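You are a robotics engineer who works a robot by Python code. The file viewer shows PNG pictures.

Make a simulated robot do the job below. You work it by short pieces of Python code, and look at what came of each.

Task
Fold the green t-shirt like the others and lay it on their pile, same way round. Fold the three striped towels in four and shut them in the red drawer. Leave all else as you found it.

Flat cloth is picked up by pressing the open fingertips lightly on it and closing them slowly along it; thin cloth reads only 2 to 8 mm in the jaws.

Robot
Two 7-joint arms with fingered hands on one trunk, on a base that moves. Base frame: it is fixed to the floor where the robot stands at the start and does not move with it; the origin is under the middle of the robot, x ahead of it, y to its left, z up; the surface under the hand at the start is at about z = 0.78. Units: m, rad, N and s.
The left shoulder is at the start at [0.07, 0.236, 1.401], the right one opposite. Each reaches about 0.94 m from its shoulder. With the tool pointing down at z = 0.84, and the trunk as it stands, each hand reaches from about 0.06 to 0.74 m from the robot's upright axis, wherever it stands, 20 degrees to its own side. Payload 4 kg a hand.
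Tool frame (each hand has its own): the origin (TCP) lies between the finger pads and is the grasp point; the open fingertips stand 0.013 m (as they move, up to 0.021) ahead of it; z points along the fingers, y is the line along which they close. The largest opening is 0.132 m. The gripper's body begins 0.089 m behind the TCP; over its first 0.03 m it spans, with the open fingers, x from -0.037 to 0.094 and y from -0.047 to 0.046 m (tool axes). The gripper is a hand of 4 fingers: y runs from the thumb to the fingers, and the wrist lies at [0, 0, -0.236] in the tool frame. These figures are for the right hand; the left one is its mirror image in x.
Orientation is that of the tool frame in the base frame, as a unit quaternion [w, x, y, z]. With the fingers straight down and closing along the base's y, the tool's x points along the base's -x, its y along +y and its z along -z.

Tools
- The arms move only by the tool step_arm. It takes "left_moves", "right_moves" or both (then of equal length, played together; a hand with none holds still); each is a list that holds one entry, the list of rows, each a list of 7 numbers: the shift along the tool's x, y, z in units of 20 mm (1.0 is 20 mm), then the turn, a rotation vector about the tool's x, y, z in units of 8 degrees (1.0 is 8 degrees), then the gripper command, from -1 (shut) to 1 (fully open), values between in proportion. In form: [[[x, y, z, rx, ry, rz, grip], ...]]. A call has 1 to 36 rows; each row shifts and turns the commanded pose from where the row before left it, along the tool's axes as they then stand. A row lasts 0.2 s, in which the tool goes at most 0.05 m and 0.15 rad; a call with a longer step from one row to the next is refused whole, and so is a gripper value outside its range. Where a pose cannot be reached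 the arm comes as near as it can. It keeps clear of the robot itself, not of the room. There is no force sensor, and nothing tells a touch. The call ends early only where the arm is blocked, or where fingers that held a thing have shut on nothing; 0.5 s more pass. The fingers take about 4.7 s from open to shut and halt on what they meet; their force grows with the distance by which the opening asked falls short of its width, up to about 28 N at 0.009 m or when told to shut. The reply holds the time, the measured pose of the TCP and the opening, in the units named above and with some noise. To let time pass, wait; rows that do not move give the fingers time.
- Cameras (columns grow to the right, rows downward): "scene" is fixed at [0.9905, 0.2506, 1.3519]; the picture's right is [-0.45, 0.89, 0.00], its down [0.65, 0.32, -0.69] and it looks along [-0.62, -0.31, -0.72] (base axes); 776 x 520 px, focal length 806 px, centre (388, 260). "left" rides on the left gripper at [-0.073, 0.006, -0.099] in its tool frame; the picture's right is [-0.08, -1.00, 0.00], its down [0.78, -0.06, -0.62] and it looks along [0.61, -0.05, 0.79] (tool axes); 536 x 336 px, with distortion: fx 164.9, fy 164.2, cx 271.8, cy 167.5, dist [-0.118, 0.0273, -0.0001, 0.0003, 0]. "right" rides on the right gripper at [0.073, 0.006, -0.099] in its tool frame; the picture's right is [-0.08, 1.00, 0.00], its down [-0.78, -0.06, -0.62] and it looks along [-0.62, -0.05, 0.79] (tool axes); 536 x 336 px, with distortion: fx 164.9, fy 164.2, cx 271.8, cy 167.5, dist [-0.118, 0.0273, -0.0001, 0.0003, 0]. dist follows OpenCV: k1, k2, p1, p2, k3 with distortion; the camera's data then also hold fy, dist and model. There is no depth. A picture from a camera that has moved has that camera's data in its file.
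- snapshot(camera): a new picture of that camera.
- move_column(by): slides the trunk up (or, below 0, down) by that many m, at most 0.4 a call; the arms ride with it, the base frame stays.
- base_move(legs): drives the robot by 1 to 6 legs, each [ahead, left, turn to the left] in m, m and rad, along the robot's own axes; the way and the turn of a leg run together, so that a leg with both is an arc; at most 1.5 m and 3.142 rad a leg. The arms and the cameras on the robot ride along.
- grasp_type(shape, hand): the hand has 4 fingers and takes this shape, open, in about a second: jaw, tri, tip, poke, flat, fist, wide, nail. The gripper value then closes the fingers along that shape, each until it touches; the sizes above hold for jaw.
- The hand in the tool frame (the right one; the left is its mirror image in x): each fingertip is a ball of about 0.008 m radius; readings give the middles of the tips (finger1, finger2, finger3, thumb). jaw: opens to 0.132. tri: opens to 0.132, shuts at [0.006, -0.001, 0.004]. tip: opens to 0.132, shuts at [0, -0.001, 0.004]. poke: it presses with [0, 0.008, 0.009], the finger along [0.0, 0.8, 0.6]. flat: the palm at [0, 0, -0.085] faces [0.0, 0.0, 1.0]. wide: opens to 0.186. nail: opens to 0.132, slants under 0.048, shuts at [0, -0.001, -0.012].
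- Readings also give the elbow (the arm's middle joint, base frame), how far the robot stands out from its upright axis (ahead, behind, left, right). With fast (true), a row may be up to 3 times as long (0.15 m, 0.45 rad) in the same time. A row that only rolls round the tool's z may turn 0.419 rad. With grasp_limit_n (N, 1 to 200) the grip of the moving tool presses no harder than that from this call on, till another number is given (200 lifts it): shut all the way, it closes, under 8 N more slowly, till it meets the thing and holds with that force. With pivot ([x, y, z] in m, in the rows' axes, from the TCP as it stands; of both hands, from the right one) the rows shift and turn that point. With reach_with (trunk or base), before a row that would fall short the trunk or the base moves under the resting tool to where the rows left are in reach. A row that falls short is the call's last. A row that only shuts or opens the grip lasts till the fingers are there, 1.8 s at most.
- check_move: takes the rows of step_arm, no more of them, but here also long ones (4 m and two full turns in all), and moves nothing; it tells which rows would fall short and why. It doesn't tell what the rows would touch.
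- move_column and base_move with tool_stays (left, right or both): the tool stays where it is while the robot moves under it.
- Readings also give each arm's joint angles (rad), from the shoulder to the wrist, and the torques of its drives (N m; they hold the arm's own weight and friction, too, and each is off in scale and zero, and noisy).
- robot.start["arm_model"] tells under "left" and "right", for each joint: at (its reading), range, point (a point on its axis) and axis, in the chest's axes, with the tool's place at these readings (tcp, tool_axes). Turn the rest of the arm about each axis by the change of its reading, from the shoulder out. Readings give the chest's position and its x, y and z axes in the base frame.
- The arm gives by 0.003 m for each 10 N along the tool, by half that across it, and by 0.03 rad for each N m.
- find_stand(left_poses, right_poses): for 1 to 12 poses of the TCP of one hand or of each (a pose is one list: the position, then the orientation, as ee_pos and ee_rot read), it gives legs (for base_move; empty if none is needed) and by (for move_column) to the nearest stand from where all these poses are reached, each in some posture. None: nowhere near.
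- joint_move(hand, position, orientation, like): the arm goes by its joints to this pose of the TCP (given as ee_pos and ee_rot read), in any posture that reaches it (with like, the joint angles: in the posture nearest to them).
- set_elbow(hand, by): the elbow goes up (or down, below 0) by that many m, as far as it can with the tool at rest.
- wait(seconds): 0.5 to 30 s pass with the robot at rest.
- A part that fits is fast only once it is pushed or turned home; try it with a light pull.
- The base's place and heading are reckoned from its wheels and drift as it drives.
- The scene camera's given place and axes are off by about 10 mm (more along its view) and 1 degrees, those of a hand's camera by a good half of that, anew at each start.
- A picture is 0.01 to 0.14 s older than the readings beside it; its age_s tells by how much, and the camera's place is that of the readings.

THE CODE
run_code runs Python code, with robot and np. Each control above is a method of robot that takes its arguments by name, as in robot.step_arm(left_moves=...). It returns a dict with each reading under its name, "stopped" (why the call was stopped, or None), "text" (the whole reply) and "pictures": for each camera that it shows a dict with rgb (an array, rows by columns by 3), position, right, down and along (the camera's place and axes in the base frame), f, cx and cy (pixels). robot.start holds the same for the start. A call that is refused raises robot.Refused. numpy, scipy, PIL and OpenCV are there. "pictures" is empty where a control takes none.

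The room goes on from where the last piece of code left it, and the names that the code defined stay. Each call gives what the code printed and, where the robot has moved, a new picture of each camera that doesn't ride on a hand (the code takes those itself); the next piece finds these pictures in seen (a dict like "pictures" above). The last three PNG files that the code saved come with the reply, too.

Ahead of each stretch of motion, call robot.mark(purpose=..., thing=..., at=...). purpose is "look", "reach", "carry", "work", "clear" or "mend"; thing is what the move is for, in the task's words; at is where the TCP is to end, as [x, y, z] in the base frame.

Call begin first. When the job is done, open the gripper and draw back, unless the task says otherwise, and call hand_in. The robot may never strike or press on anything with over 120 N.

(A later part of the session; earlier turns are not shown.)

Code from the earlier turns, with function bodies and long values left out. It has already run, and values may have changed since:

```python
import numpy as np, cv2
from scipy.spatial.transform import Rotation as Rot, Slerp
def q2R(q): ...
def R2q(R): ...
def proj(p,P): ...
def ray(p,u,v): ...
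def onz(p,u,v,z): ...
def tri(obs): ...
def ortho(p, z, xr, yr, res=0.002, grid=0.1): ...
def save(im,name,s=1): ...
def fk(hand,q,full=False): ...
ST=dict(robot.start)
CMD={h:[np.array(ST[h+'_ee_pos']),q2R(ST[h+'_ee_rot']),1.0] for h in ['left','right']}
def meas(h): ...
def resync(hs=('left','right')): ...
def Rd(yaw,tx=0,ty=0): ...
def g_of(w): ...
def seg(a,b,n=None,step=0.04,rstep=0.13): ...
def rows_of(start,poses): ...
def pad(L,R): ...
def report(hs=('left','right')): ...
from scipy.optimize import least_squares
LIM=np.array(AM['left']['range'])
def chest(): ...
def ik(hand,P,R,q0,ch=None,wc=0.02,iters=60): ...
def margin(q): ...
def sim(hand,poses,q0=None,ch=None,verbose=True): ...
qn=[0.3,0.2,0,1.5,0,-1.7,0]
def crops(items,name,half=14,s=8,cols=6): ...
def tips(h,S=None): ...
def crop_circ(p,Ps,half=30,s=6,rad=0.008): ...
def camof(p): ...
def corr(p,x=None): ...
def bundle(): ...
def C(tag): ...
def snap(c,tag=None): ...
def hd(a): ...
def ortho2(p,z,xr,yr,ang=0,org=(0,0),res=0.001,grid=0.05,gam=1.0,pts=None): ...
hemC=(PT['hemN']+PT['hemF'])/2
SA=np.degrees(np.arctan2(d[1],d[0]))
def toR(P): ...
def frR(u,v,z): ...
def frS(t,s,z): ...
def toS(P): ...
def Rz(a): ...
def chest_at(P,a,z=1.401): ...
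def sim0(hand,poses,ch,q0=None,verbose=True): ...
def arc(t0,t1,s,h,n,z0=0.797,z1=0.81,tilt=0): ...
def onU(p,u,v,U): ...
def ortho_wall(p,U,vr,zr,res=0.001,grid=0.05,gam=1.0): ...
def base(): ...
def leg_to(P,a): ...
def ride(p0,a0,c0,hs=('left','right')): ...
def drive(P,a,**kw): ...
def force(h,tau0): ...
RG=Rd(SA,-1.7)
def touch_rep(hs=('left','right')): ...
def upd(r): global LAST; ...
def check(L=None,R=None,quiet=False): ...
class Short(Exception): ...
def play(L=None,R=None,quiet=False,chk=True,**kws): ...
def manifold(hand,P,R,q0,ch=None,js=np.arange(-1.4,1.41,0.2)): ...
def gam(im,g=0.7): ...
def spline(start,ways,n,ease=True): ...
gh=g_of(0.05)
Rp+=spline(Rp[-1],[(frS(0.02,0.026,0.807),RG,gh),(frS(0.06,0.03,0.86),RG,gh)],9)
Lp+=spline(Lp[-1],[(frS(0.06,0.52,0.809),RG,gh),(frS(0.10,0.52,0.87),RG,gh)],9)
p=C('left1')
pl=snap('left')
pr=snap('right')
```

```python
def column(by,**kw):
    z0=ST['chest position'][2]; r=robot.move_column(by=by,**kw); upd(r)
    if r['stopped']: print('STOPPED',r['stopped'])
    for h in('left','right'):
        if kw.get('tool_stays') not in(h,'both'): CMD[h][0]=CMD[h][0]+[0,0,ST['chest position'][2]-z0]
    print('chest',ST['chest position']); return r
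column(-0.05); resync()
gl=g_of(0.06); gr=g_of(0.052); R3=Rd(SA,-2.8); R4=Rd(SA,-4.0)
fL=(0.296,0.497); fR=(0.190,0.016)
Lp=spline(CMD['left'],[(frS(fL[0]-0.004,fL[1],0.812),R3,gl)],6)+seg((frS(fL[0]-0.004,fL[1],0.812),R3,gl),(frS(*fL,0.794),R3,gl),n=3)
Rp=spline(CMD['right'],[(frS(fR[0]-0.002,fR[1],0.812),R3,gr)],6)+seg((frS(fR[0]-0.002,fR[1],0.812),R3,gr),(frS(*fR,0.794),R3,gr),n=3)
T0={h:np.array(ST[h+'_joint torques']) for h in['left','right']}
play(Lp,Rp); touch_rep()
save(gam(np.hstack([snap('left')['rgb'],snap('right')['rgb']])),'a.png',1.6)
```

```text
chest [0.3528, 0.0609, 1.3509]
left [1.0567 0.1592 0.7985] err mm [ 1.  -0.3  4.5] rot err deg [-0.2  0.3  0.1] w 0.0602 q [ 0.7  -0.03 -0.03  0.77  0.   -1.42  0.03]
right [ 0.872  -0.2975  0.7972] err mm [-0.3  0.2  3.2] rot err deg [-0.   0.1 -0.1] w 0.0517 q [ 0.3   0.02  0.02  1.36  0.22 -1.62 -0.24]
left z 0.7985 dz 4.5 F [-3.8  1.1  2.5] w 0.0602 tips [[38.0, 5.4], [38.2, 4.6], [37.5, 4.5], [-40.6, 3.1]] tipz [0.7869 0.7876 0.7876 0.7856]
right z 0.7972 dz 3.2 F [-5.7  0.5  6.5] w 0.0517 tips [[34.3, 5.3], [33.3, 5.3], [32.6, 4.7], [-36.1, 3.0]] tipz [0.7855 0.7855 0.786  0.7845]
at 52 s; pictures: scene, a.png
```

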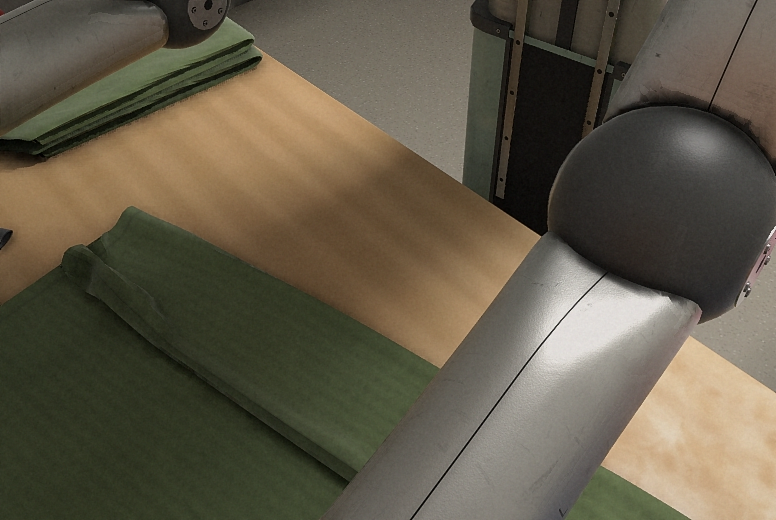

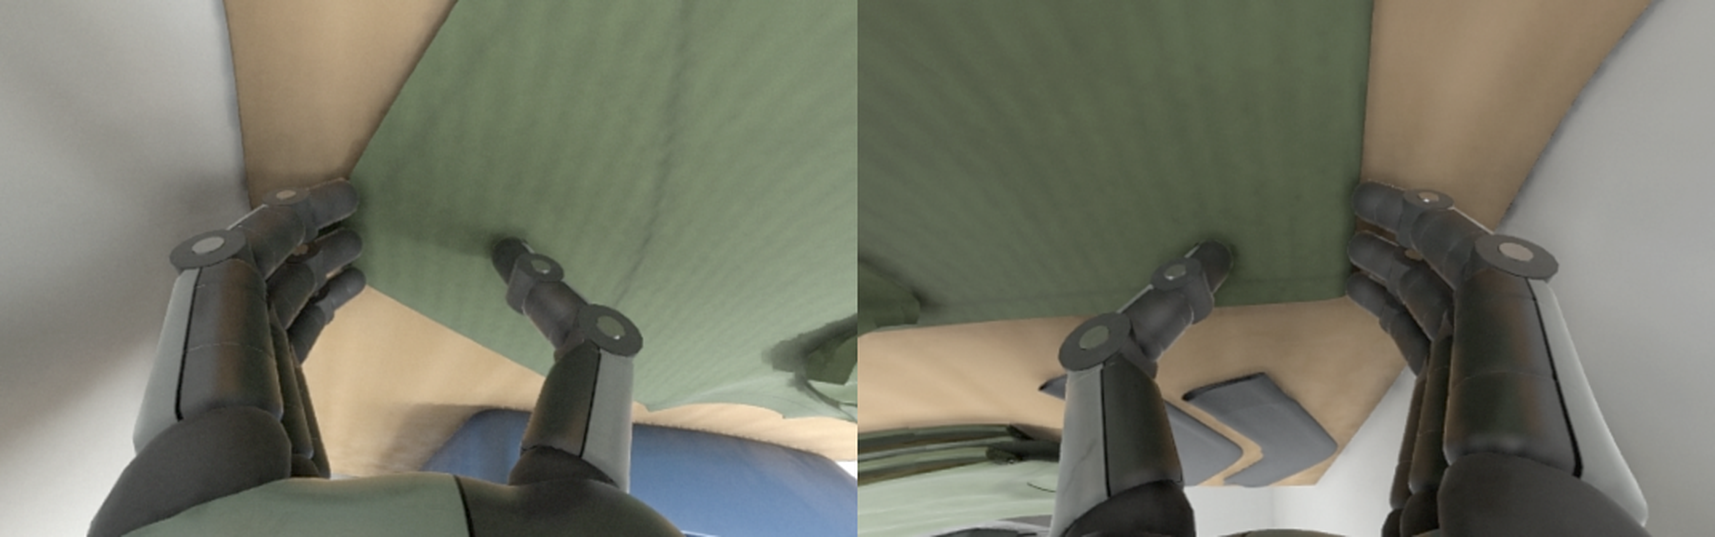

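```python
robot.mark(purpose='work',thing='green t-shirt, pinch the far side',at=[float(v) for v in frS(0.17,fR[1],0.795)])
Lp=[(frS(*fL,0.794),Rd(SA,-1.6),gl)]; Rp=[(frS(*fR,0.794),Rd(SA,-2.0),gr)]
Lp+=seg(Lp[-1],(frS(fL[0]-0.022,fL[1],0.7945),Rd(SA,-3.2),-1),n=12)
Rp+=seg(Rp[-1],(frS(fR[0]-0.018,fR[1],0.7945),Rd(SA,-3.2),-1),n=12)
play(Lp,Rp); touch_rep()
im1=gam(np.hstack([snap('left')['rgb'][70:240,120:420],snap('right')['rgb'][70:240,120:420]]))
save(im1,'a.png',2.6)
```

```text
left [1.0362 0.1619 0.7961] err mm [ 2.2 -1.2  1.6] rot err deg [ 0.1 -0.2  0.1] w 0.0082 q [ 0.58 -0.02 -0.04  0.95  0.01 -1.47  0.04]
right [ 0.8546 -0.2946  0.7953] err mm [0.1 0.1 0.8] rot err deg [-0.1  0.1 -0.1] w 0.007 q [ 0.24  0.02  0.02  1.45  0.22 -1.64 -0.24]
left z 0.7961 dz 1.6 F [-0.4 -0.5 -0.8] w 0.0082 tips [[2.2, -0.3], [15.5, 4.9], [1.1, 0.1], [0.2, -3.2]] tipz [0.7885 0.7841 0.7881 0.7913]
right z 0.7953 dz 0.8 F [-2.   1.4  2.6] w 0.007 tips [[2.3, 0.9], [15.2, 4.6], [1.0, -0.6], [-0.7, -1.6]] tipz [0.7865 0.7835 0.788  0.7889]
at 55 s; pictures: scene, a.png
```

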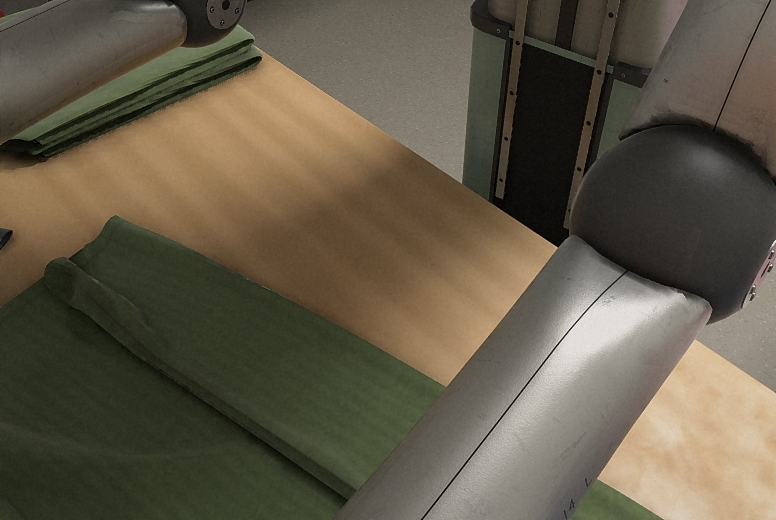

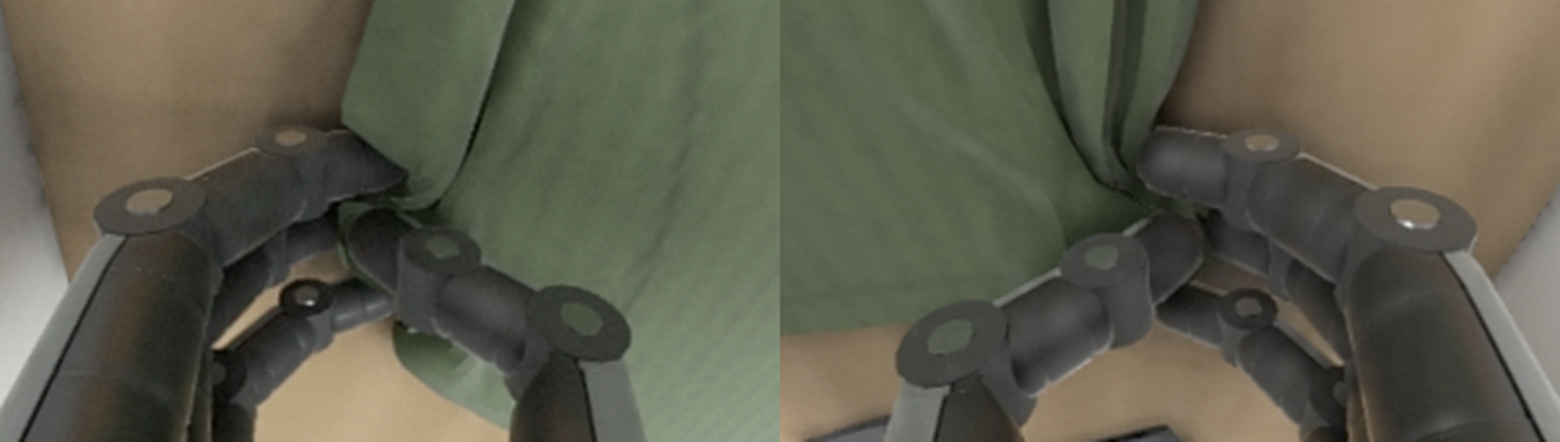

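```python
robot.mark(purpose='work',thing='green t-shirt, fold the far side in',at=[float(v) for v in frS(-0.015,0.497,0.822)])
R3=Rd(SA,-3)
Lp=spline(CMD['left'],[(frS(0.235,0.497,0.85),Rd(SA,-10),-1),(frS(0.13,0.497,0.895),Rd(SA,-12),-1),(frS(0.03,0.497,0.865),Rd(SA,-8),-1),(frS(-0.012,0.497,0.824),R3,-1)],14)
Rp=spline(CMD['right'],[(frS(0.162,0.014,0.822),R3,-1),(frS(0.13,0.012,0.84),R3,-1),(frS(0.095,0.01,0.826),R3,-1),(frS(0.08,0.01,0.81),R3,-1)],14)
try: play(Lp,Rp)
except Short: pass
pl=snap('left');pr=snap('right')
save(gam(np.hstack([pl['rgb'],pr['rgb']])),'a.png',1.6)
save(np.hstack([ortho2(pl,0.79,(-0.25,0.35),(0.3,0.8),SA,hemC,gam=0.7),ortho2(pr,0.79,(-0.25,0.35),(-0.2,0.3),SA,hemC,gam=0.7)]),'b.png')
```

```text
left [0.753  0.2094 0.8234] err mm [ 1.2 -0.5 -0.6] rot err deg [-0.1  0.1  0.3] w 0.0 q [-0.28  0.04 -0.09  2.08  0.03 -1.75  0.07]
right [ 0.7625 -0.2849  0.81  ] err mm [-0.3  0.7  0. ] rot err deg [-0.1  0.1 -0.1] w 0.0 q [-0.02  0.04  0.03  1.79  0.23 -1.73 -0.25]
at 60 s; pictures: scene, a.png, b.png
```

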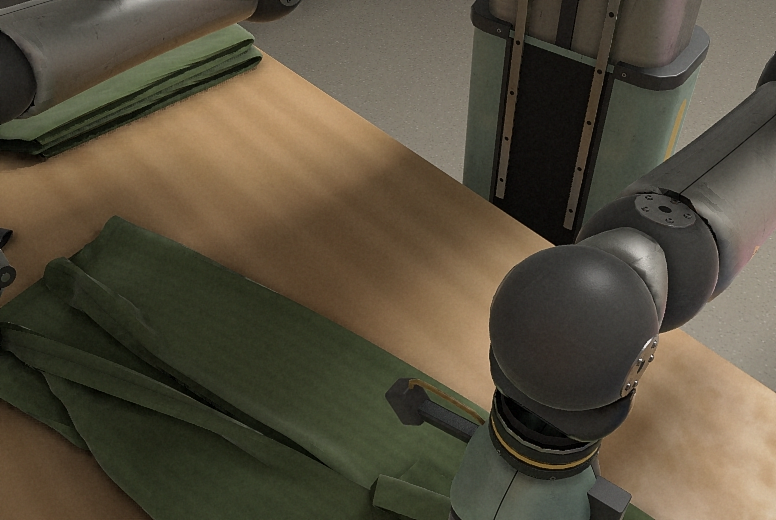

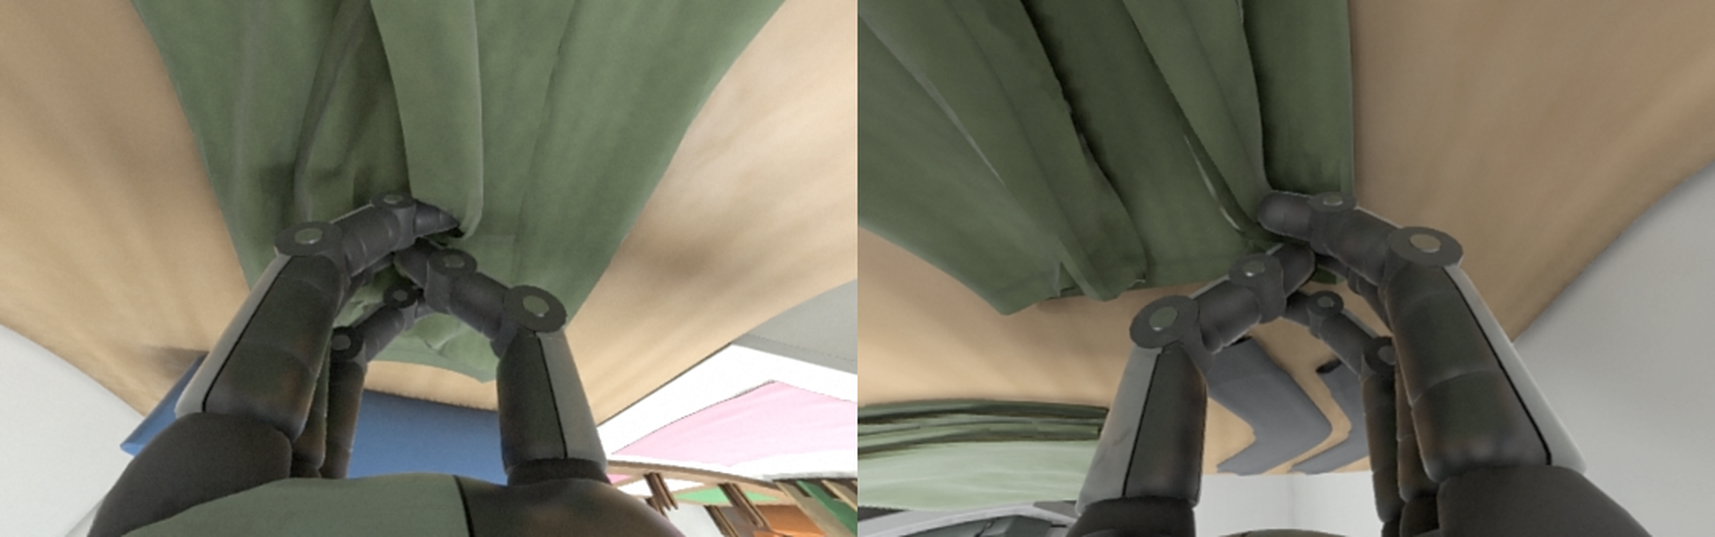

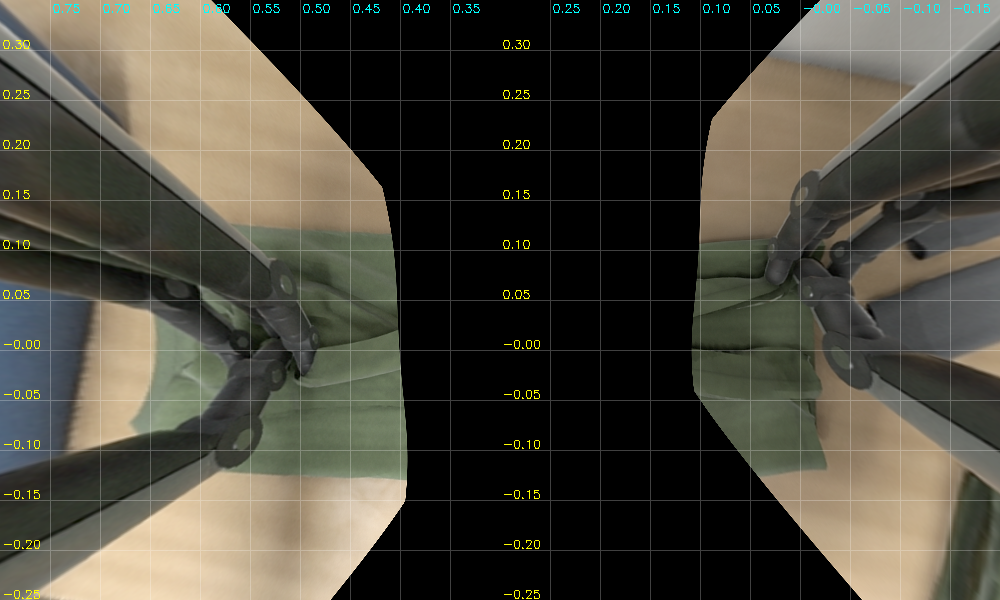

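```python
robot.mark(purpose='clear',thing='green t-shirt, far side laid flat',at=[float(v) for v in frS(-0.04,0.02,0.87)])
Rb=Rd(SA,6); gh=g_of(0.05)
Lp=seg(CMD['left'],(frS(0.008,0.497,0.818),Rd(SA,0),-1),n=3)
Rp=seg(CMD['right'],(frS(0.098,0.01,0.805),Rd(SA,0),-1),n=3)
Lp+=seg(Lp[-1],(frS(-0.012,0.497,0.820),Rb,gh),n=4); Rp+=seg(Rp[-1],(frS(0.078,0.012,0.809),Rb,gh),n=4)
Lp+=spline(Lp[-1],[(frS(-0.105,0.497,0.822),Rb,gh),(frS(-0.13,0.50,0.90),Rd(SA),gh)],10)
Rp+=spline(Rp[-1],[(frS(-0.005,0.014,0.812),Rb,gh),(frS(-0.04,0.05,0.90),Rd(SA),gh)],10)
try: play(Lp,Rp)
except Short: pass
pl=snap('left');pr=snap('right')
save(gam(np.hstack([pl['rgb'],pr['rgb']])),'a.png',1.6)
save(np.hstack([ortho2(pl,0.795,(-0.25,0.3),(0.3,0.8),SA,hemC,gam=0.7),ortho2(pr,0.79,(-0.25,0.3),(-0.2,0.3),SA,hemC,gam=0.7)]),'b.png')
save(ortho2(snap('scene'),0.79,(-0.35,0.2),(-0.2,0.7),SA,hemC,gam=0.7),'c.png')
```

```text
right hand would fall short: row 17 (row 17: joint 6 at its end (1 is at the shoulder); short by 0.004 m and 0.0 rad; another posture of the arm reaches the last pose; with reach_with the robot looks for a place from which the rows are in reach)
at 60 s; pictures: scene, a.png, b.png, c.png
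```

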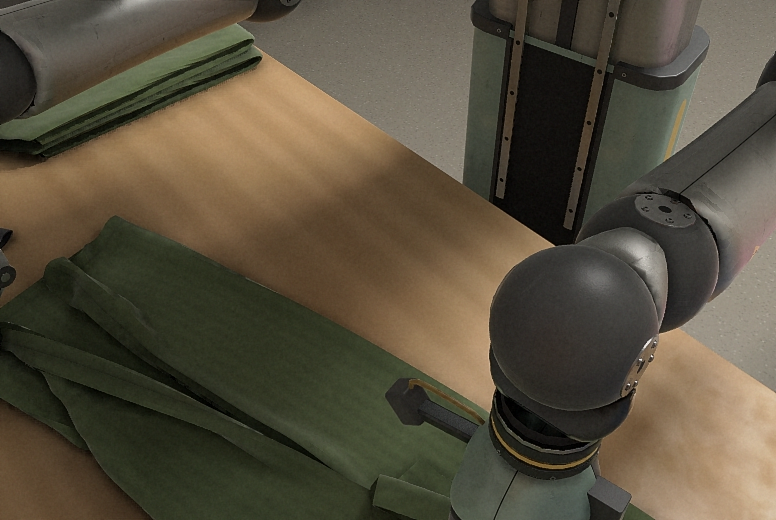

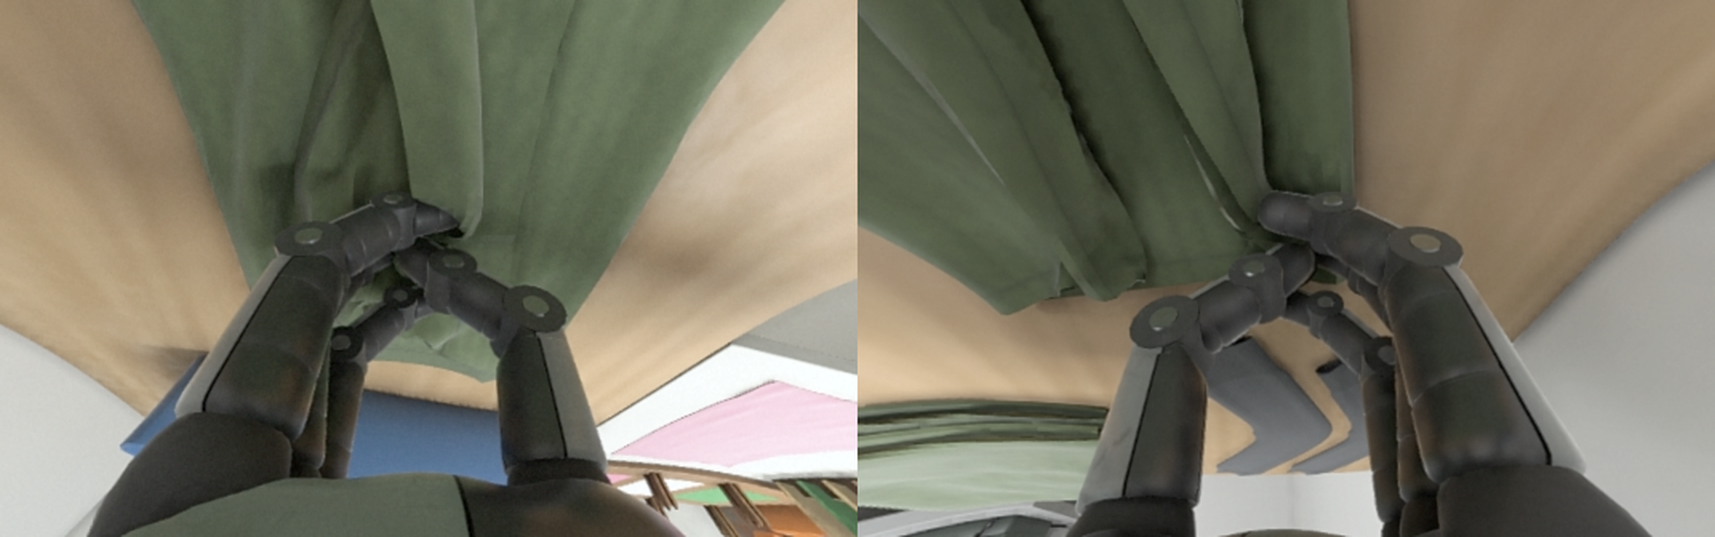

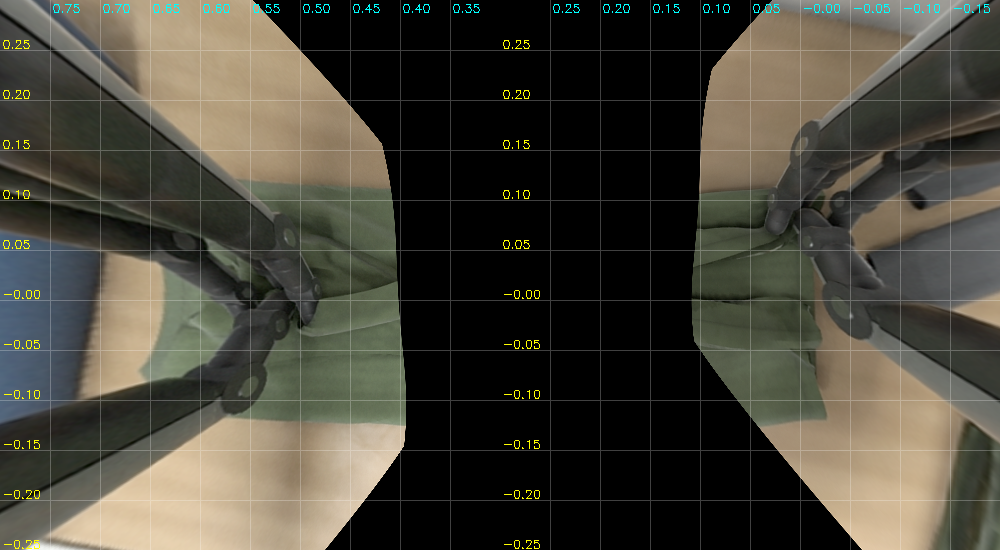

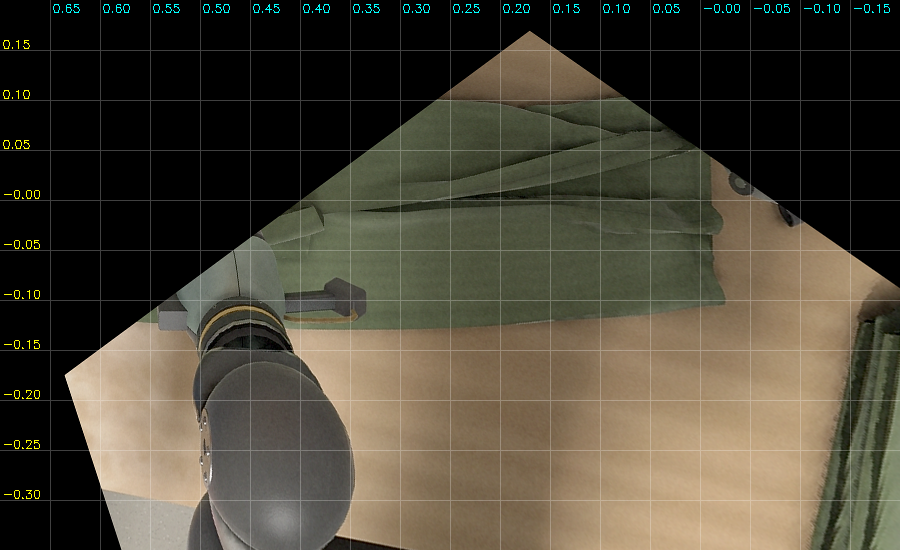

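```python
robot.mark(purpose='work',thing='green t-shirt, set the far fold to the width of the pile',at=[float(v) for v in frS(0.033,0.497,0.818)])
R0=Rd(SA,-2)
Lp=spline(CMD['left'],[(frS(0.04,0.497,0.86),R0,-1),(frS(0.10,0.497,0.89),Rd(SA,-5),-1)],6)
Rp=spline(CMD['right'],[(frS(0.12,0.008,0.835),R0,-1),(frS(0.165,0.006,0.828),R0,-1)],6)
Lp+=spline(Lp[-1],[(frS(0.06,0.497,0.85),R0,-1),(frS(0.033,0.497,0.82),R0,-1)],6)
Rp+=spline(Rp[-1],[(frS(0.135,0.006,0.822),R0,-1),(frS(0.113,0.006,0.807),R0,-1)],6)
try: play(Lp,Rp)
except Short: pass
pl=snap('left');pr=snap('right')
save(gam(np.hstack([pl['rgb'],pr['rgb']])),'a.png',1.6)
save(np.hstack([ortho2(pl,0.79,(-0.25,0.3),(0.3,0.8),SA,hemC,gam=0.7),ortho2(pr,0.79,(-0.25,0.3),(-0.2,0.3),SA,hemC,gam=0.7)]),'b.png')
save(ortho2(snap('scene'),0.79,(-0.35,0.2),(-0.2,0.7),SA,hemC,gam=0.7),'c.png')
```

```text
left [0.7969 0.2022 0.8197] err mm [ 0.7 -0.4 -0.3] rot err deg [ 0.   0.  -0.1] w 0.0 q [-0.14  0.02 -0.08  1.95  0.03 -1.77  0.05]
right [ 0.7942 -0.2946  0.807 ] err mm [-0.5  0.3  0. ] rot err deg [-0.1 -0.2 -0.1] w 0.0 q [ 0.09  0.03  0.04  1.67  0.21 -1.72 -0.25]
at 63 s; pictures: scene, a.png, b.png, c.png
```

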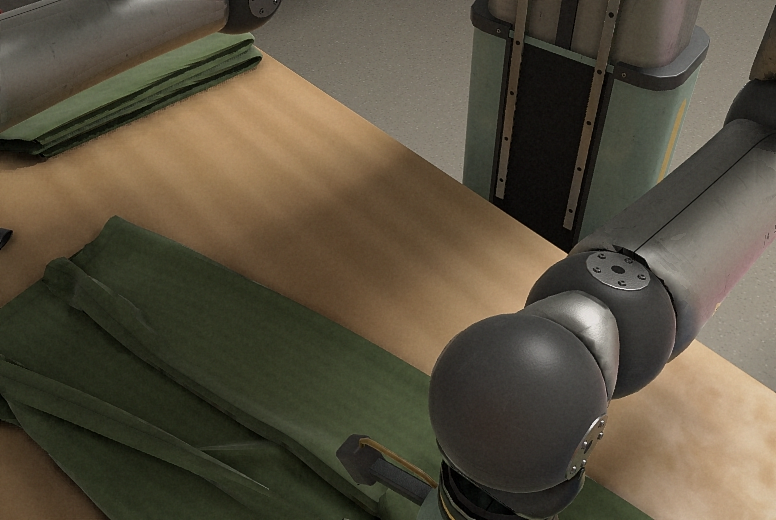

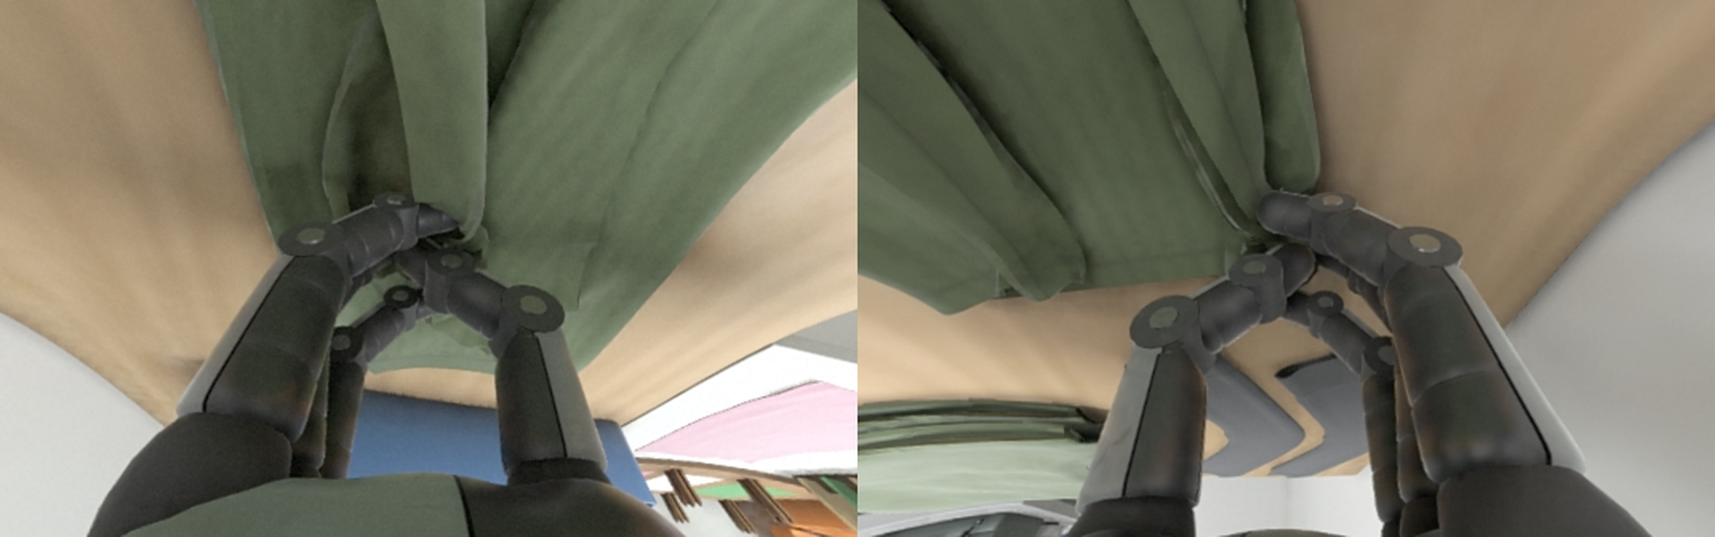

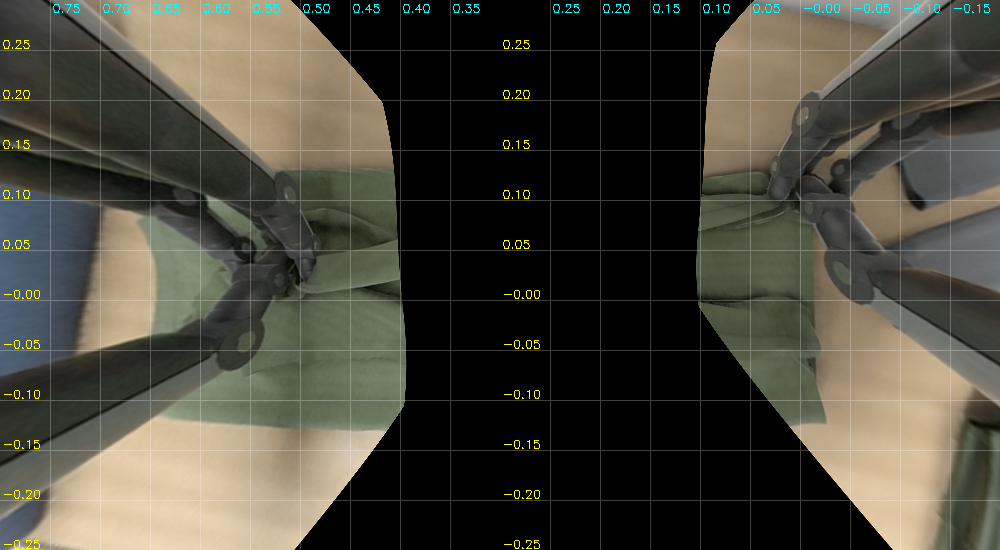

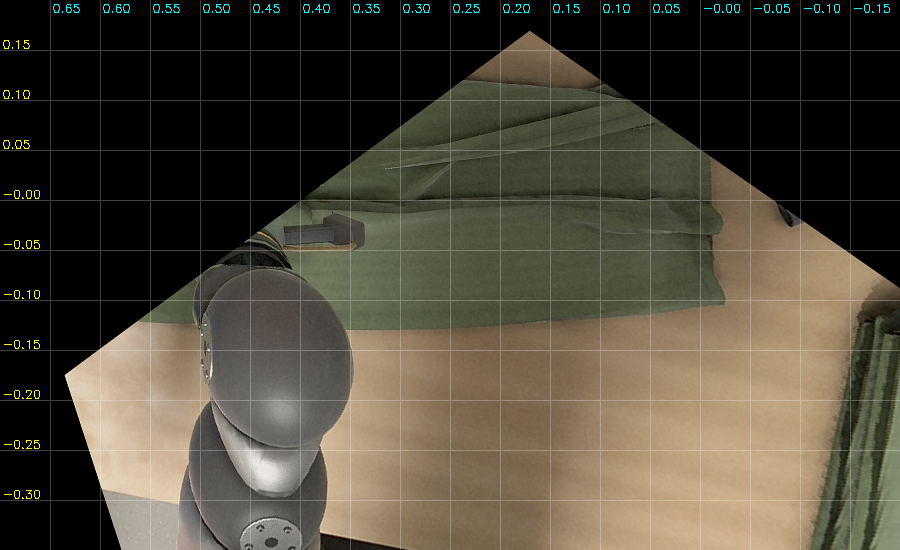

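```python
robot.mark(purpose='clear',thing='green t-shirt, far side laid flat',at=[float(v) for v in frS(-0.04,0.03,0.87)])
Rb=Rd(SA,6); gh=g_of(0.05)
Lp=seg(CMD['left'],(frS(0.018,0.497,0.819),Rb,gh),n=5); Rp=seg(CMD['right'],(frS(0.096,0.010,0.809),Rb,gh),n=5)
Lp+=spline(Lp[-1],[(frS(-0.075,0.497,0.822),Rb,gh),(frS(-0.10,0.51,0.90),Rd(SA,-5),gh)],10)
Rp+=spline(Rp[-1],[(frS(0.005,0.014,0.810),Rb,gh),(frS(-0.02,0.04,0.89),Rd(SA,-8),gh)],10)
try: play(Lp,Rp)
except Short: pass
pl=snap('left');pr=snap('right')
save(gam(np.hstack([pl['rgb'],pr['rgb']])),'a.png',1.6)
save(np.hstack([ortho2(pl,0.795,(-0.25,0.3),(0.3,0.8),SA,hemC,gam=0.7),ortho2(pr,0.79,(-0.25,0.3),(-0.2,0.3),SA,hemC,gam=0.7)]),'b.png')
save(ortho2(snap('scene'),0.79,(-0.35,0.2),(-0.2,0.7),SA,hemC,gam=0.7),'c.png')
```

```text
left [0.6681 0.2364 0.8989] err mm [ 0.9 -0.8 -1.1] rot err deg [-0.1 -0.   0.2] w 0.0484 q [-0.54  0.05 -0.06  2.47  0.03 -1.84  0.05]
right [ 0.6675 -0.2392  0.8898] err mm [-1.6  0.4 -0.2] rot err deg [ 0.  -0.1 -0.2] w 0.0486 q [-0.32  0.12 -0.09  2.3   0.26 -1.84 -0.12]
at 67 s; pictures: scene, a.png, b.png, c.png
```

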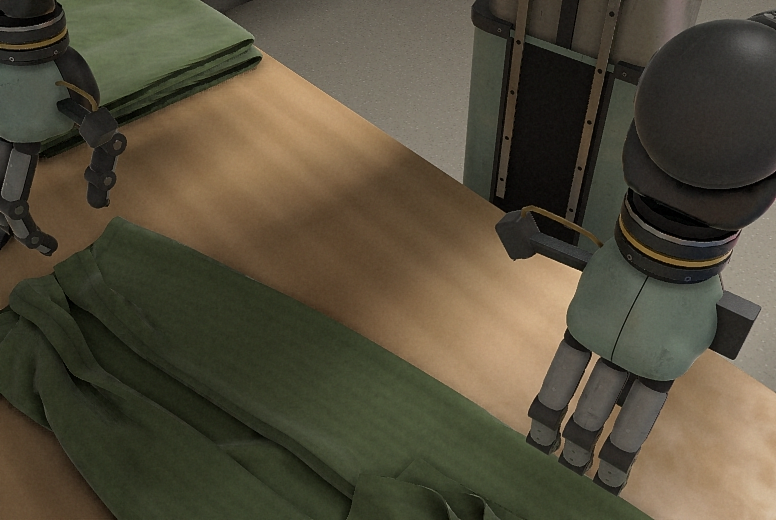

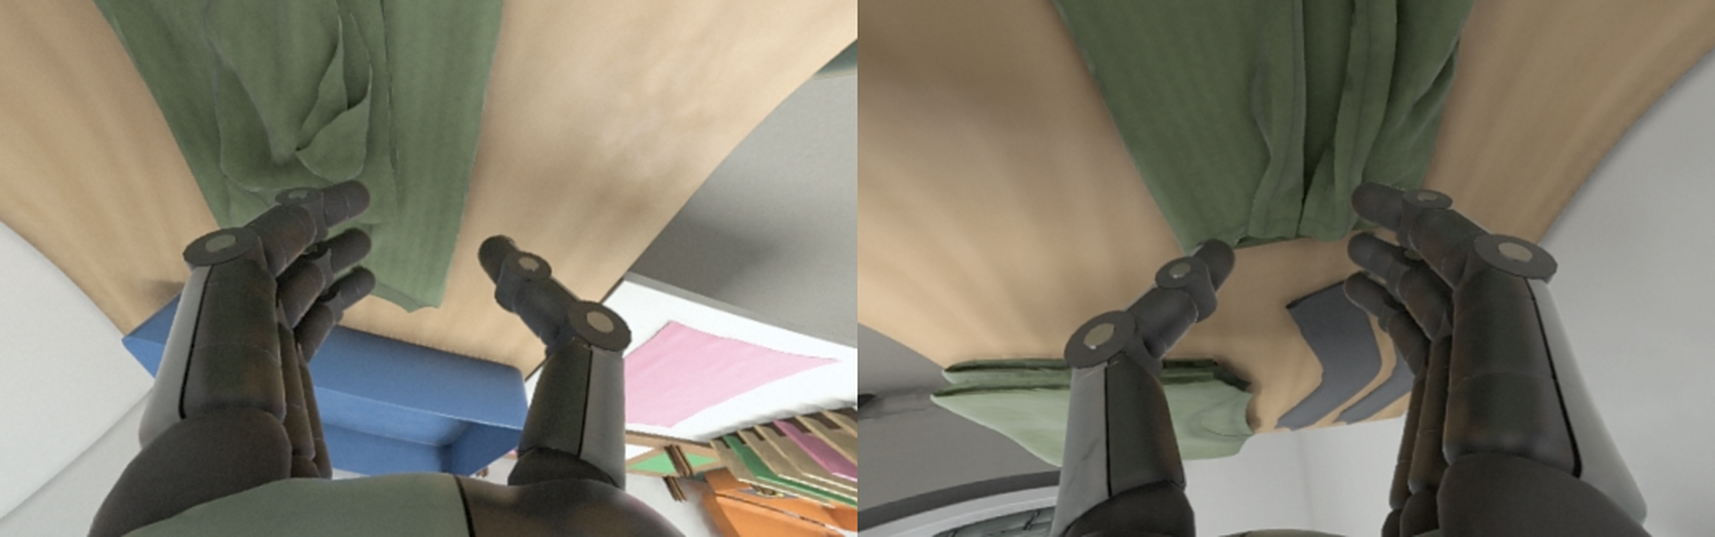

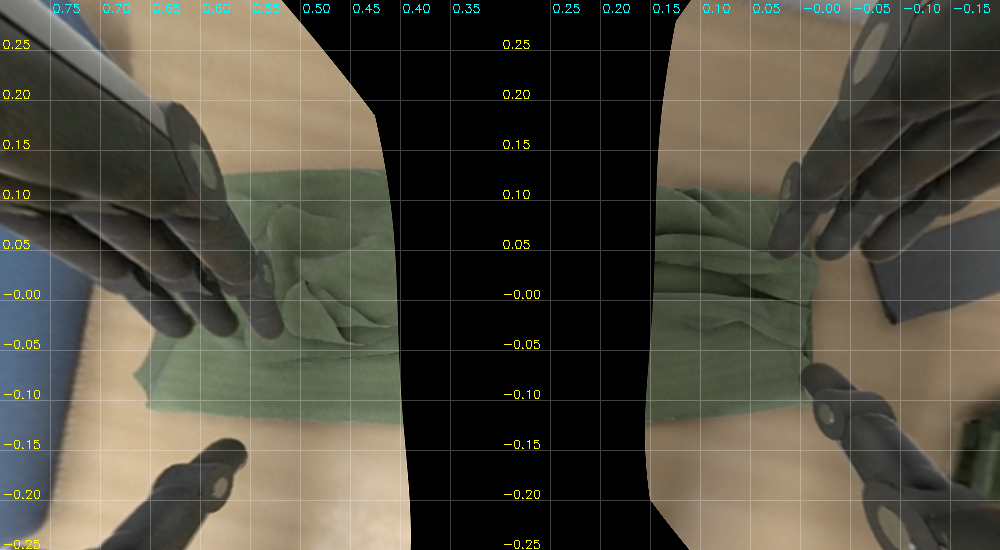

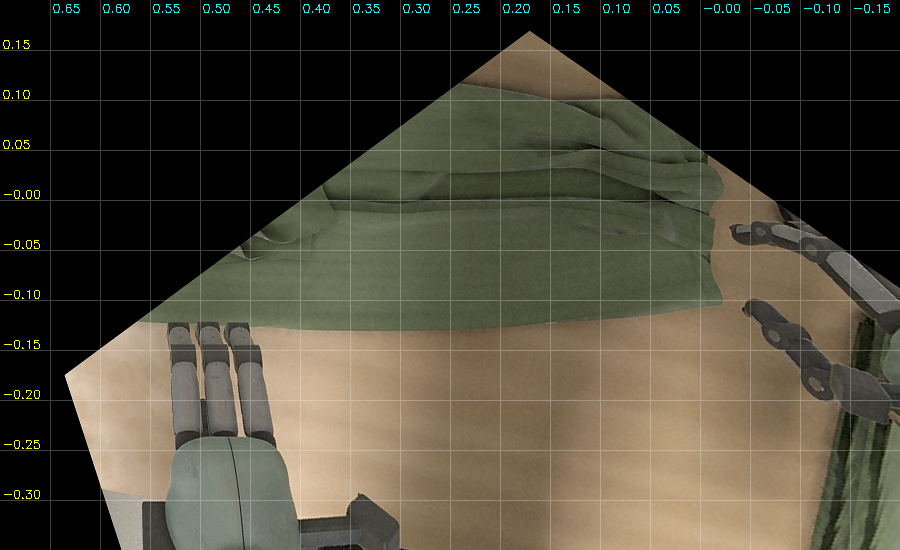

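```python
pl=snap('left','left4')
crops([('left4',77,211),('left4',327,263),('left4',324,232),('left4',112,181),('left1',236,123),('left1',332,220),('left1',341,203),('left1',253,118),('left4',258,194),('left4',275,191),('left1',225,172),('left1',288,243)],'c.png',half=20,s=6)
for a,b in[((77,211),(236,123)),((327,263),(332,220))]:
    X,e=tri([(C('left4'),*a),(C('left1'),*b)]); print(toR(X),toS(X),e)
print(toS(onz(pl,112,181,0.78)),toS(onz(pl,324,232,0.78)),toR(onz(pl,112,181,0.78)),toR(onz(pl,324,232,0.78)))
print(toS(onz(pl,258,194,0.785)),toS(onz(pl,275,191,0.79)))
```

```text
[0.835 0.706 0.872] [0.24  0.693 0.872] [array([3.2, 1.8]), array([-0.3, -1.4])]
[0.324 0.746 0.836] [-0.253  0.834  0.836] [array([ 0.4, -0.2]), array([-0.3,  0. ])]
[0.264 0.702 0.78 ] [-0.24  0.79  0.78] [0.858 0.719 0.78 ] [0.346 0.706 0.78 ]
[-0.078  0.674  0.785] [-0.11   0.655  0.79 ]
at 67 s; pictures: c.png
```

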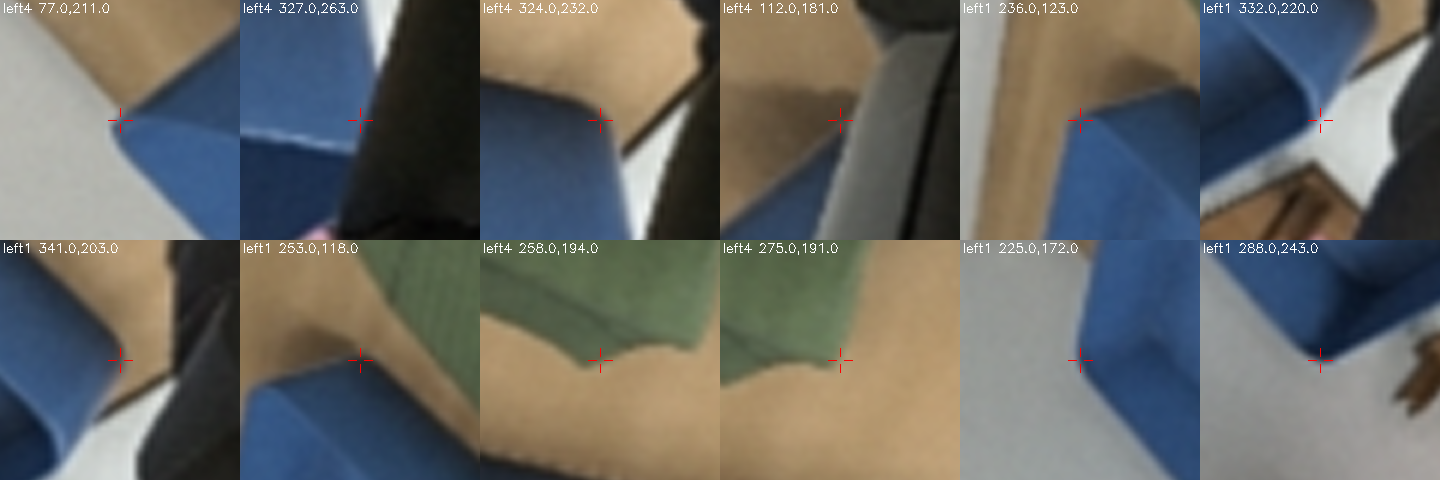

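```python
def skeleton(hand,q,ch):
    p,Rt,pts,axs=fk(hand,q,True); cp,Cc=ch; W=lambda v: Cc@v+cp
    sg=1 if hand=='right' else -1
    cam=p+Rt@np.array([0.078*sg,0.006,-0.099]); palm=p+Rt@np.array([0,0,-0.11])
    return [(W(pts[1]),W(pts[3]),0.055),(W(pts[3]),W(pts[4]),0.05),(W(pts[4]),W(pts[5]),0.056),(W(pts[5]),W(palm),0.047),(W(palm),W(p+Rt@np.array([0,0,-0.03])),0.045),(W(palm+Rt@np.array([0.03*sg,0,-0.01])),W(cam),0.018)]
def capdist(A,B):
    t=np.linspace(0,1,12)[:,None]; best=9
    for a0,a1,ra in A:
        for b0,b1,rb in B:
            d=np.linalg.norm((a0+(a1-a0)*t)[:,None]-(b0+(b1-b0)*t)[None],axis=2).min()-ra-rb; best=min(best,d)
    return best
def ikp(hand,P,R,ch,q0=None):
    """posture with the most margin, by scanning joint 5"""
    cp,Cc=ch; Pc=Cc.T@(P-cp); Rc=Cc.T@R; out=[]
    q,_,_=ik(hand,P,R,qn if q0 is None else q0,ch,iters=80)
    for j5 in np.arange(-1.3,1.31,0.26):
        def f(x):
            qq=np.r_[x[:4],j5,x[4:]]; p,Rt=fk(hand,qq); return np.r_[p-Pc,0.3*Rot.from_matrix(Rc@Rt.T).as_rotvec()]
        lo,hi=np.delete(LIM[:,0],4),np.delete(LIM[:,1],4)
        s=least_squares(f,np.clip(np.delete(q,4),lo+1e-3,hi-1e-3),bounds=(lo,hi),max_nfev=40)
        if s.cost<2e-6: out.append(np.r_[s.x[:4],j5,s.x[4:]])
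    return out
def pair(PL,RL,PR,RR,ch,label=''):
    A=ikp('left',PL,RL,ch);B=ikp('right',PR,RR,ch)
    if not A or not B: print(label,'no IK',len(A),len(B)); return
    ds=np.array([[capdist(skeleton('left',a,ch),skeleton('right',b,ch)) for b in B] for a in A])
    a=max(A,key=margin);b=max(B,key=margin)
    print(label,'nL,nR',len(A),len(B),'L',np.round(a,2),round(margin(a),2),'R',np.round(b,2),round(margin(b),2),'gap',round(capdist(skeleton('left',a,ch),skeleton('right',b,ch)),3),'range',np.round([ds.min(),ds.max()],3))
YH=SA+66
for hb in(15,25):
  for z in(1.30,1.35):
    print('--',hb,z)
    ch=chest_at(frS(-0.45,0.29,0),SA+hb,z)
    pair(frS(-0.082,0.63,0.795),Rd(YH),frS(0.077,0.619,0.795),Rd(YH),ch,'grasp')
    pair(frS(-0.082,0.50,0.95),Rd(YH,-25),frS(0.077,0.49,0.95),Rd(YH,-25),ch,'top')
    ch=chest_at(frS(-0.45,-0.03,0),SA+hb,z)
    pair(frS(-0.082,0.07,0.82),Rd(YH),frS(0.077,0.06,0.82),Rd(YH),ch,'end')
```

```text
-- 15 1.3
grasp no IK 9 0
top no IK 0 7
end nL,nR 7 9 L [ 0.03 -0.02 -0.64  1.91  0.   -1.94  1.53] 0.06 R [ 0.32 -0.13 -0.36  1.52  0.   -1.86 -0.51] 0.15 gap 0.002 range [-0.023  0.019]
-- 15 1.35
grasp no IK 11 0
top no IK 0 9
end nL,nR 11 11 L [ 0.   -0.   -0.64  1.8   0.   -1.81  1.53] 0.2 R [ 0.3  -0.12 -0.37  1.4   0.   -1.73 -0.51] 0.28 gap -0.001 range [-0.046  0.019]
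-- 25 1.3
grasp nL,nR 9 5 L [ 0.09 -0.02 -0.2   1.77  0.   -1.86  0.91] 0.14 R [ 0.96 -0.32 -0.45  0.39 -0.78 -1.29  0.56] 0.08 gap 0.018 range [0.006 0.018]
top no IK 0 7
end nL,nR 7 9 L [ 0.1  -0.1  -0.77  1.78  0.   -1.92  1.49] 0.08 R [ 0.21 -0.05 -0.21  1.68  0.   -1.9  -0.51] 0.1 gap 0.004 range [-0.017  0.015]
-- 25 1.35
grasp nL,nR 11 2 L [ 0.07 -0.01 -0.2   1.65  0.   -1.73  0.91] 0.28 R [ 0.93 -0.39 -0.38  0.24 -0.26 -1.21  0.06] 0.01 gap 0.018 range [0.017 0.018]
top no IK 0 9
end nL,nR 11 11 L [ 0.08 -0.08 -0.77  1.67  0.   -1.79  1.49] 0.22 R [ 0.19 -0.04 -0.21  1.57  0.   -1.77 -0.51] 0.24 gap -0.0 range [-0.032  0.019]
at 67 s; pictures: none, as the robot has not moved
```

```python
def lean(R,deg,az):
    """lean the tool so that its z tips toward base heading az"""
    ax=np.cross([0,0,-1.],hd(az)); return Rot.from_rotvec(ax*np.radians(deg)).as_matrix()@R
for hb,z in[(30,1.33),(38,1.33),(38,1.36),(45,1.36)]:
    print('--',hb,z)
    ch=chest_at(frS(-0.45,0.30,0),SA+hb,z)
    pair(frS(-0.086,0.63,0.795),Rd(YH),frS(0.080,0.619,0.795),Rd(YH),ch,'grasp')
    pair(frS(-0.086,0.49,0.94),lean(Rd(YH),22,SA+25),frS(0.080,0.48,0.94),lean(Rd(YH),22,SA+35),ch,'top')
    for sb in(-0.05,-0.12):
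        ch=chest_at(frS(-0.46,sb,0),SA+hb,z)
        pair(frS(-0.086,0.07,0.82),Rd(YH),frS(0.080,0.06,0.82),Rd(YH),ch,f'end {sb}')
print(toR(frS(-0.46,-0.05,0)),toR(frS(-0.46,-0.12,0)),toR(frS(-0.45,0.3,0)))
```

```text
-- 30 1.33
grasp nL,nR 11 7 L [ 0.11 -0.04 -0.31  1.65  0.   -1.77  0.94] 0.23 R [ 0.8  -0.2  -0.38  0.62 -0.78 -1.37  0.54] 0.2 gap 0.021 range [-0.005  0.021]
top nL,nR 9 11 L [ 0.23  0.18 -0.93  2.15  0.   -1.89  1.58] 0.12 R [ 0.19  0.04 -0.35  1.97  0.   -1.76 -0.27] 0.24 gap 0.023 range [-0.012  0.023]
end -0.05 nL,nR 10 11 L [ 0.12 -0.13 -0.78  1.65  0.   -1.83  1.42] 0.18 R [ 0.2  -0.03 -0.13  1.62  0.   -1.82 -0.49] 0.18 gap 0.007 range [-0.018  0.022]
end -0.12 nL,nR 10 11 L [ 0.11 -0.08 -0.63  1.7   0.   -1.84  1.26] 0.17 R [ 0.33 -0.08 -0.23  1.44  0.   -1.78 -0.38] 0.23 gap 0.017 range [-0.023  0.022]
-- 38 1.33
grasp nL,nR 11 10 L [ 0.2  -0.09 -0.43  1.53  0.   -1.75  0.93] 0.26 R [ 0.71 -0.07 -0.23  0.81 -1.04 -1.46  0.77] 0.33 gap 0.021 range [-0.024  0.021]
top nL,nR 11 10 L [ 0.27  0.08 -1.01  2.06  0.   -1.86  1.51] 0.15 R [ 0.09  0.08 -0.2   2.08  0.   -1.78 -0.27] 0.22 gap 0.022 range [-0.011  0.023]
end -0.05 nL,nR 10 11 L [ 0.16 -0.2  -0.87  1.54  0.   -1.81  1.38] 0.2 R [ 0.11  0.    0.02  1.73  0.   -1.85 -0.51] 0.16 gap 0.005 range [-0.043  0.015]
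end -0.12 nL,nR 10 11 L [ 0.17 -0.16 -0.73  1.59  0.   -1.82  1.23] 0.19 R [ 0.24 -0.02 -0.09  1.57  0.   -1.81 -0.39] 0.19 gap 0.017 range [-0.016  0.022]
-- 38 1.36
grasp nL,nR 11 9 L [ 0.2  -0.09 -0.5   1.44  0.26 -1.67  0.73] 0.32 R [ 0.79 -0.02 -0.45  0.64 -1.04 -1.22  0.87] 0.38 gap 0.021 range [-0.024  0.021]
top nL,nR 11 11 L [ 0.25  0.12 -1.03  2.01  0.   -1.78  1.54] 0.23 R [ 0.05  0.09 -0.21  2.03  0.   -1.7  -0.26] 0.31 gap 0.023 range [-0.007  0.023]
end -0.05 nL,nR 11 11 L [ 0.18 -0.19 -0.95  1.47  0.26 -1.73  1.19] 0.21 R [ 0.1   0.    0.02  1.66  0.   -1.76 -0.51] 0.24 gap 0.003 range [-0.029  0.021]
end -0.12 nL,nR 11 11 L [ 0.18 -0.13 -0.81  1.51  0.26 -1.74  1.05] 0.27 R [ 0.23 -0.02 -0.09  1.5   0.   -1.73 -0.39] 0.27 gap 0.016 range [-0.027  0.022]
-- 45 1.36
grasp nL,nR 11 11 L [ 0.26 -0.16 -0.53  1.33  0.   -1.64  0.92] 0.24 R [ 0.6   0.04 -0.15  0.91 -1.04 -1.44  0.78] 0.43 gap 0.021 range [-0.048  0.021]
top nL,nR 11 11 L [ 0.28  0.03 -1.09  1.93  0.   -1.75  1.48] 0.25 R [-0.04  0.1  -0.06  2.12  0.   -1.7  -0.28] 0.3 gap 0.023 range [-0.006  0.023]
end -0.05 nL,nR 11 11 L [ 0.2  -0.27 -1.02  1.37  0.26 -1.7   1.15] 0.14 R [ 0.02  0.    0.17  1.76  0.   -1.78 -0.54] 0.23 gap -0.0 range [-0.054  0.013]
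end -0.12 nL,nR 11 11 L [ 0.22 -0.21 -0.88  1.4   0.26 -1.71  1.01] 0.19 R [ 0.14  0.01  0.04  1.61  0.   -1.76 -0.41] 0.25 gap 0.015 range [-0.02   0.022]
[ 0.297 -0.161  0.   ] [ 0.311 -0.23   0.   ] [0.237 0.184 0.   ]
at 67 s; pictures: none, as the robot has not moved
```

```python
ps=snap('scene'); b0,a0=base()
def rel(P): return Rz(-a0)@(P-b0)
def onx(p,u,v,x):
    o=rel(p['position']); d=Rz(-a0)@ray(p,u,v); return o+d*(x-o[0])/d[0]
for x in(-0.08,-0.10,-0.12,-0.14,-0.16):
    print(x,[np.round(onx(ps,u,v,x),3).tolist() for u,v in[(501,197),(569,228),(471,22),(645,92),(463,180)]])
save(gam(ps['rgb'][0:280,430:776]),'a.png',3)
```

```text
-0.08 [[-0.08, -0.051, 0.694], [-0.08, 0.042, 0.694], [-0.08, -0.114, 0.912], [-0.08, 0.088, 0.904], [-0.08, -0.107, 0.694]]
-0.1 [[-0.1, -0.061, 0.675], [-0.1, 0.035, 0.675], [-0.1, -0.125, 0.899], [-0.1, 0.083, 0.891], [-0.1, -0.119, 0.675]]
-0.12 [[-0.12, -0.071, 0.656], [-0.12, 0.028, 0.656], [-0.12, -0.137, 0.887], [-0.12, 0.077, 0.878], [-0.12, -0.13, 0.656]]
-0.14 [[-0.14, -0.081, 0.637], [-0.14, 0.021, 0.637], [-0.14, -0.148, 0.874], [-0.14, 0.071, 0.864], [-0.14, -0.141, 0.636]]
-0.16 [[-0.16, -0.091, 0.618], [-0.16, 0.014, 0.617], [-0.16, -0.16, 0.861], [-0.16, 0.066, 0.851], [-0.16, -0.153, 0.617]]
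at 67 s; pictures: a.png
```

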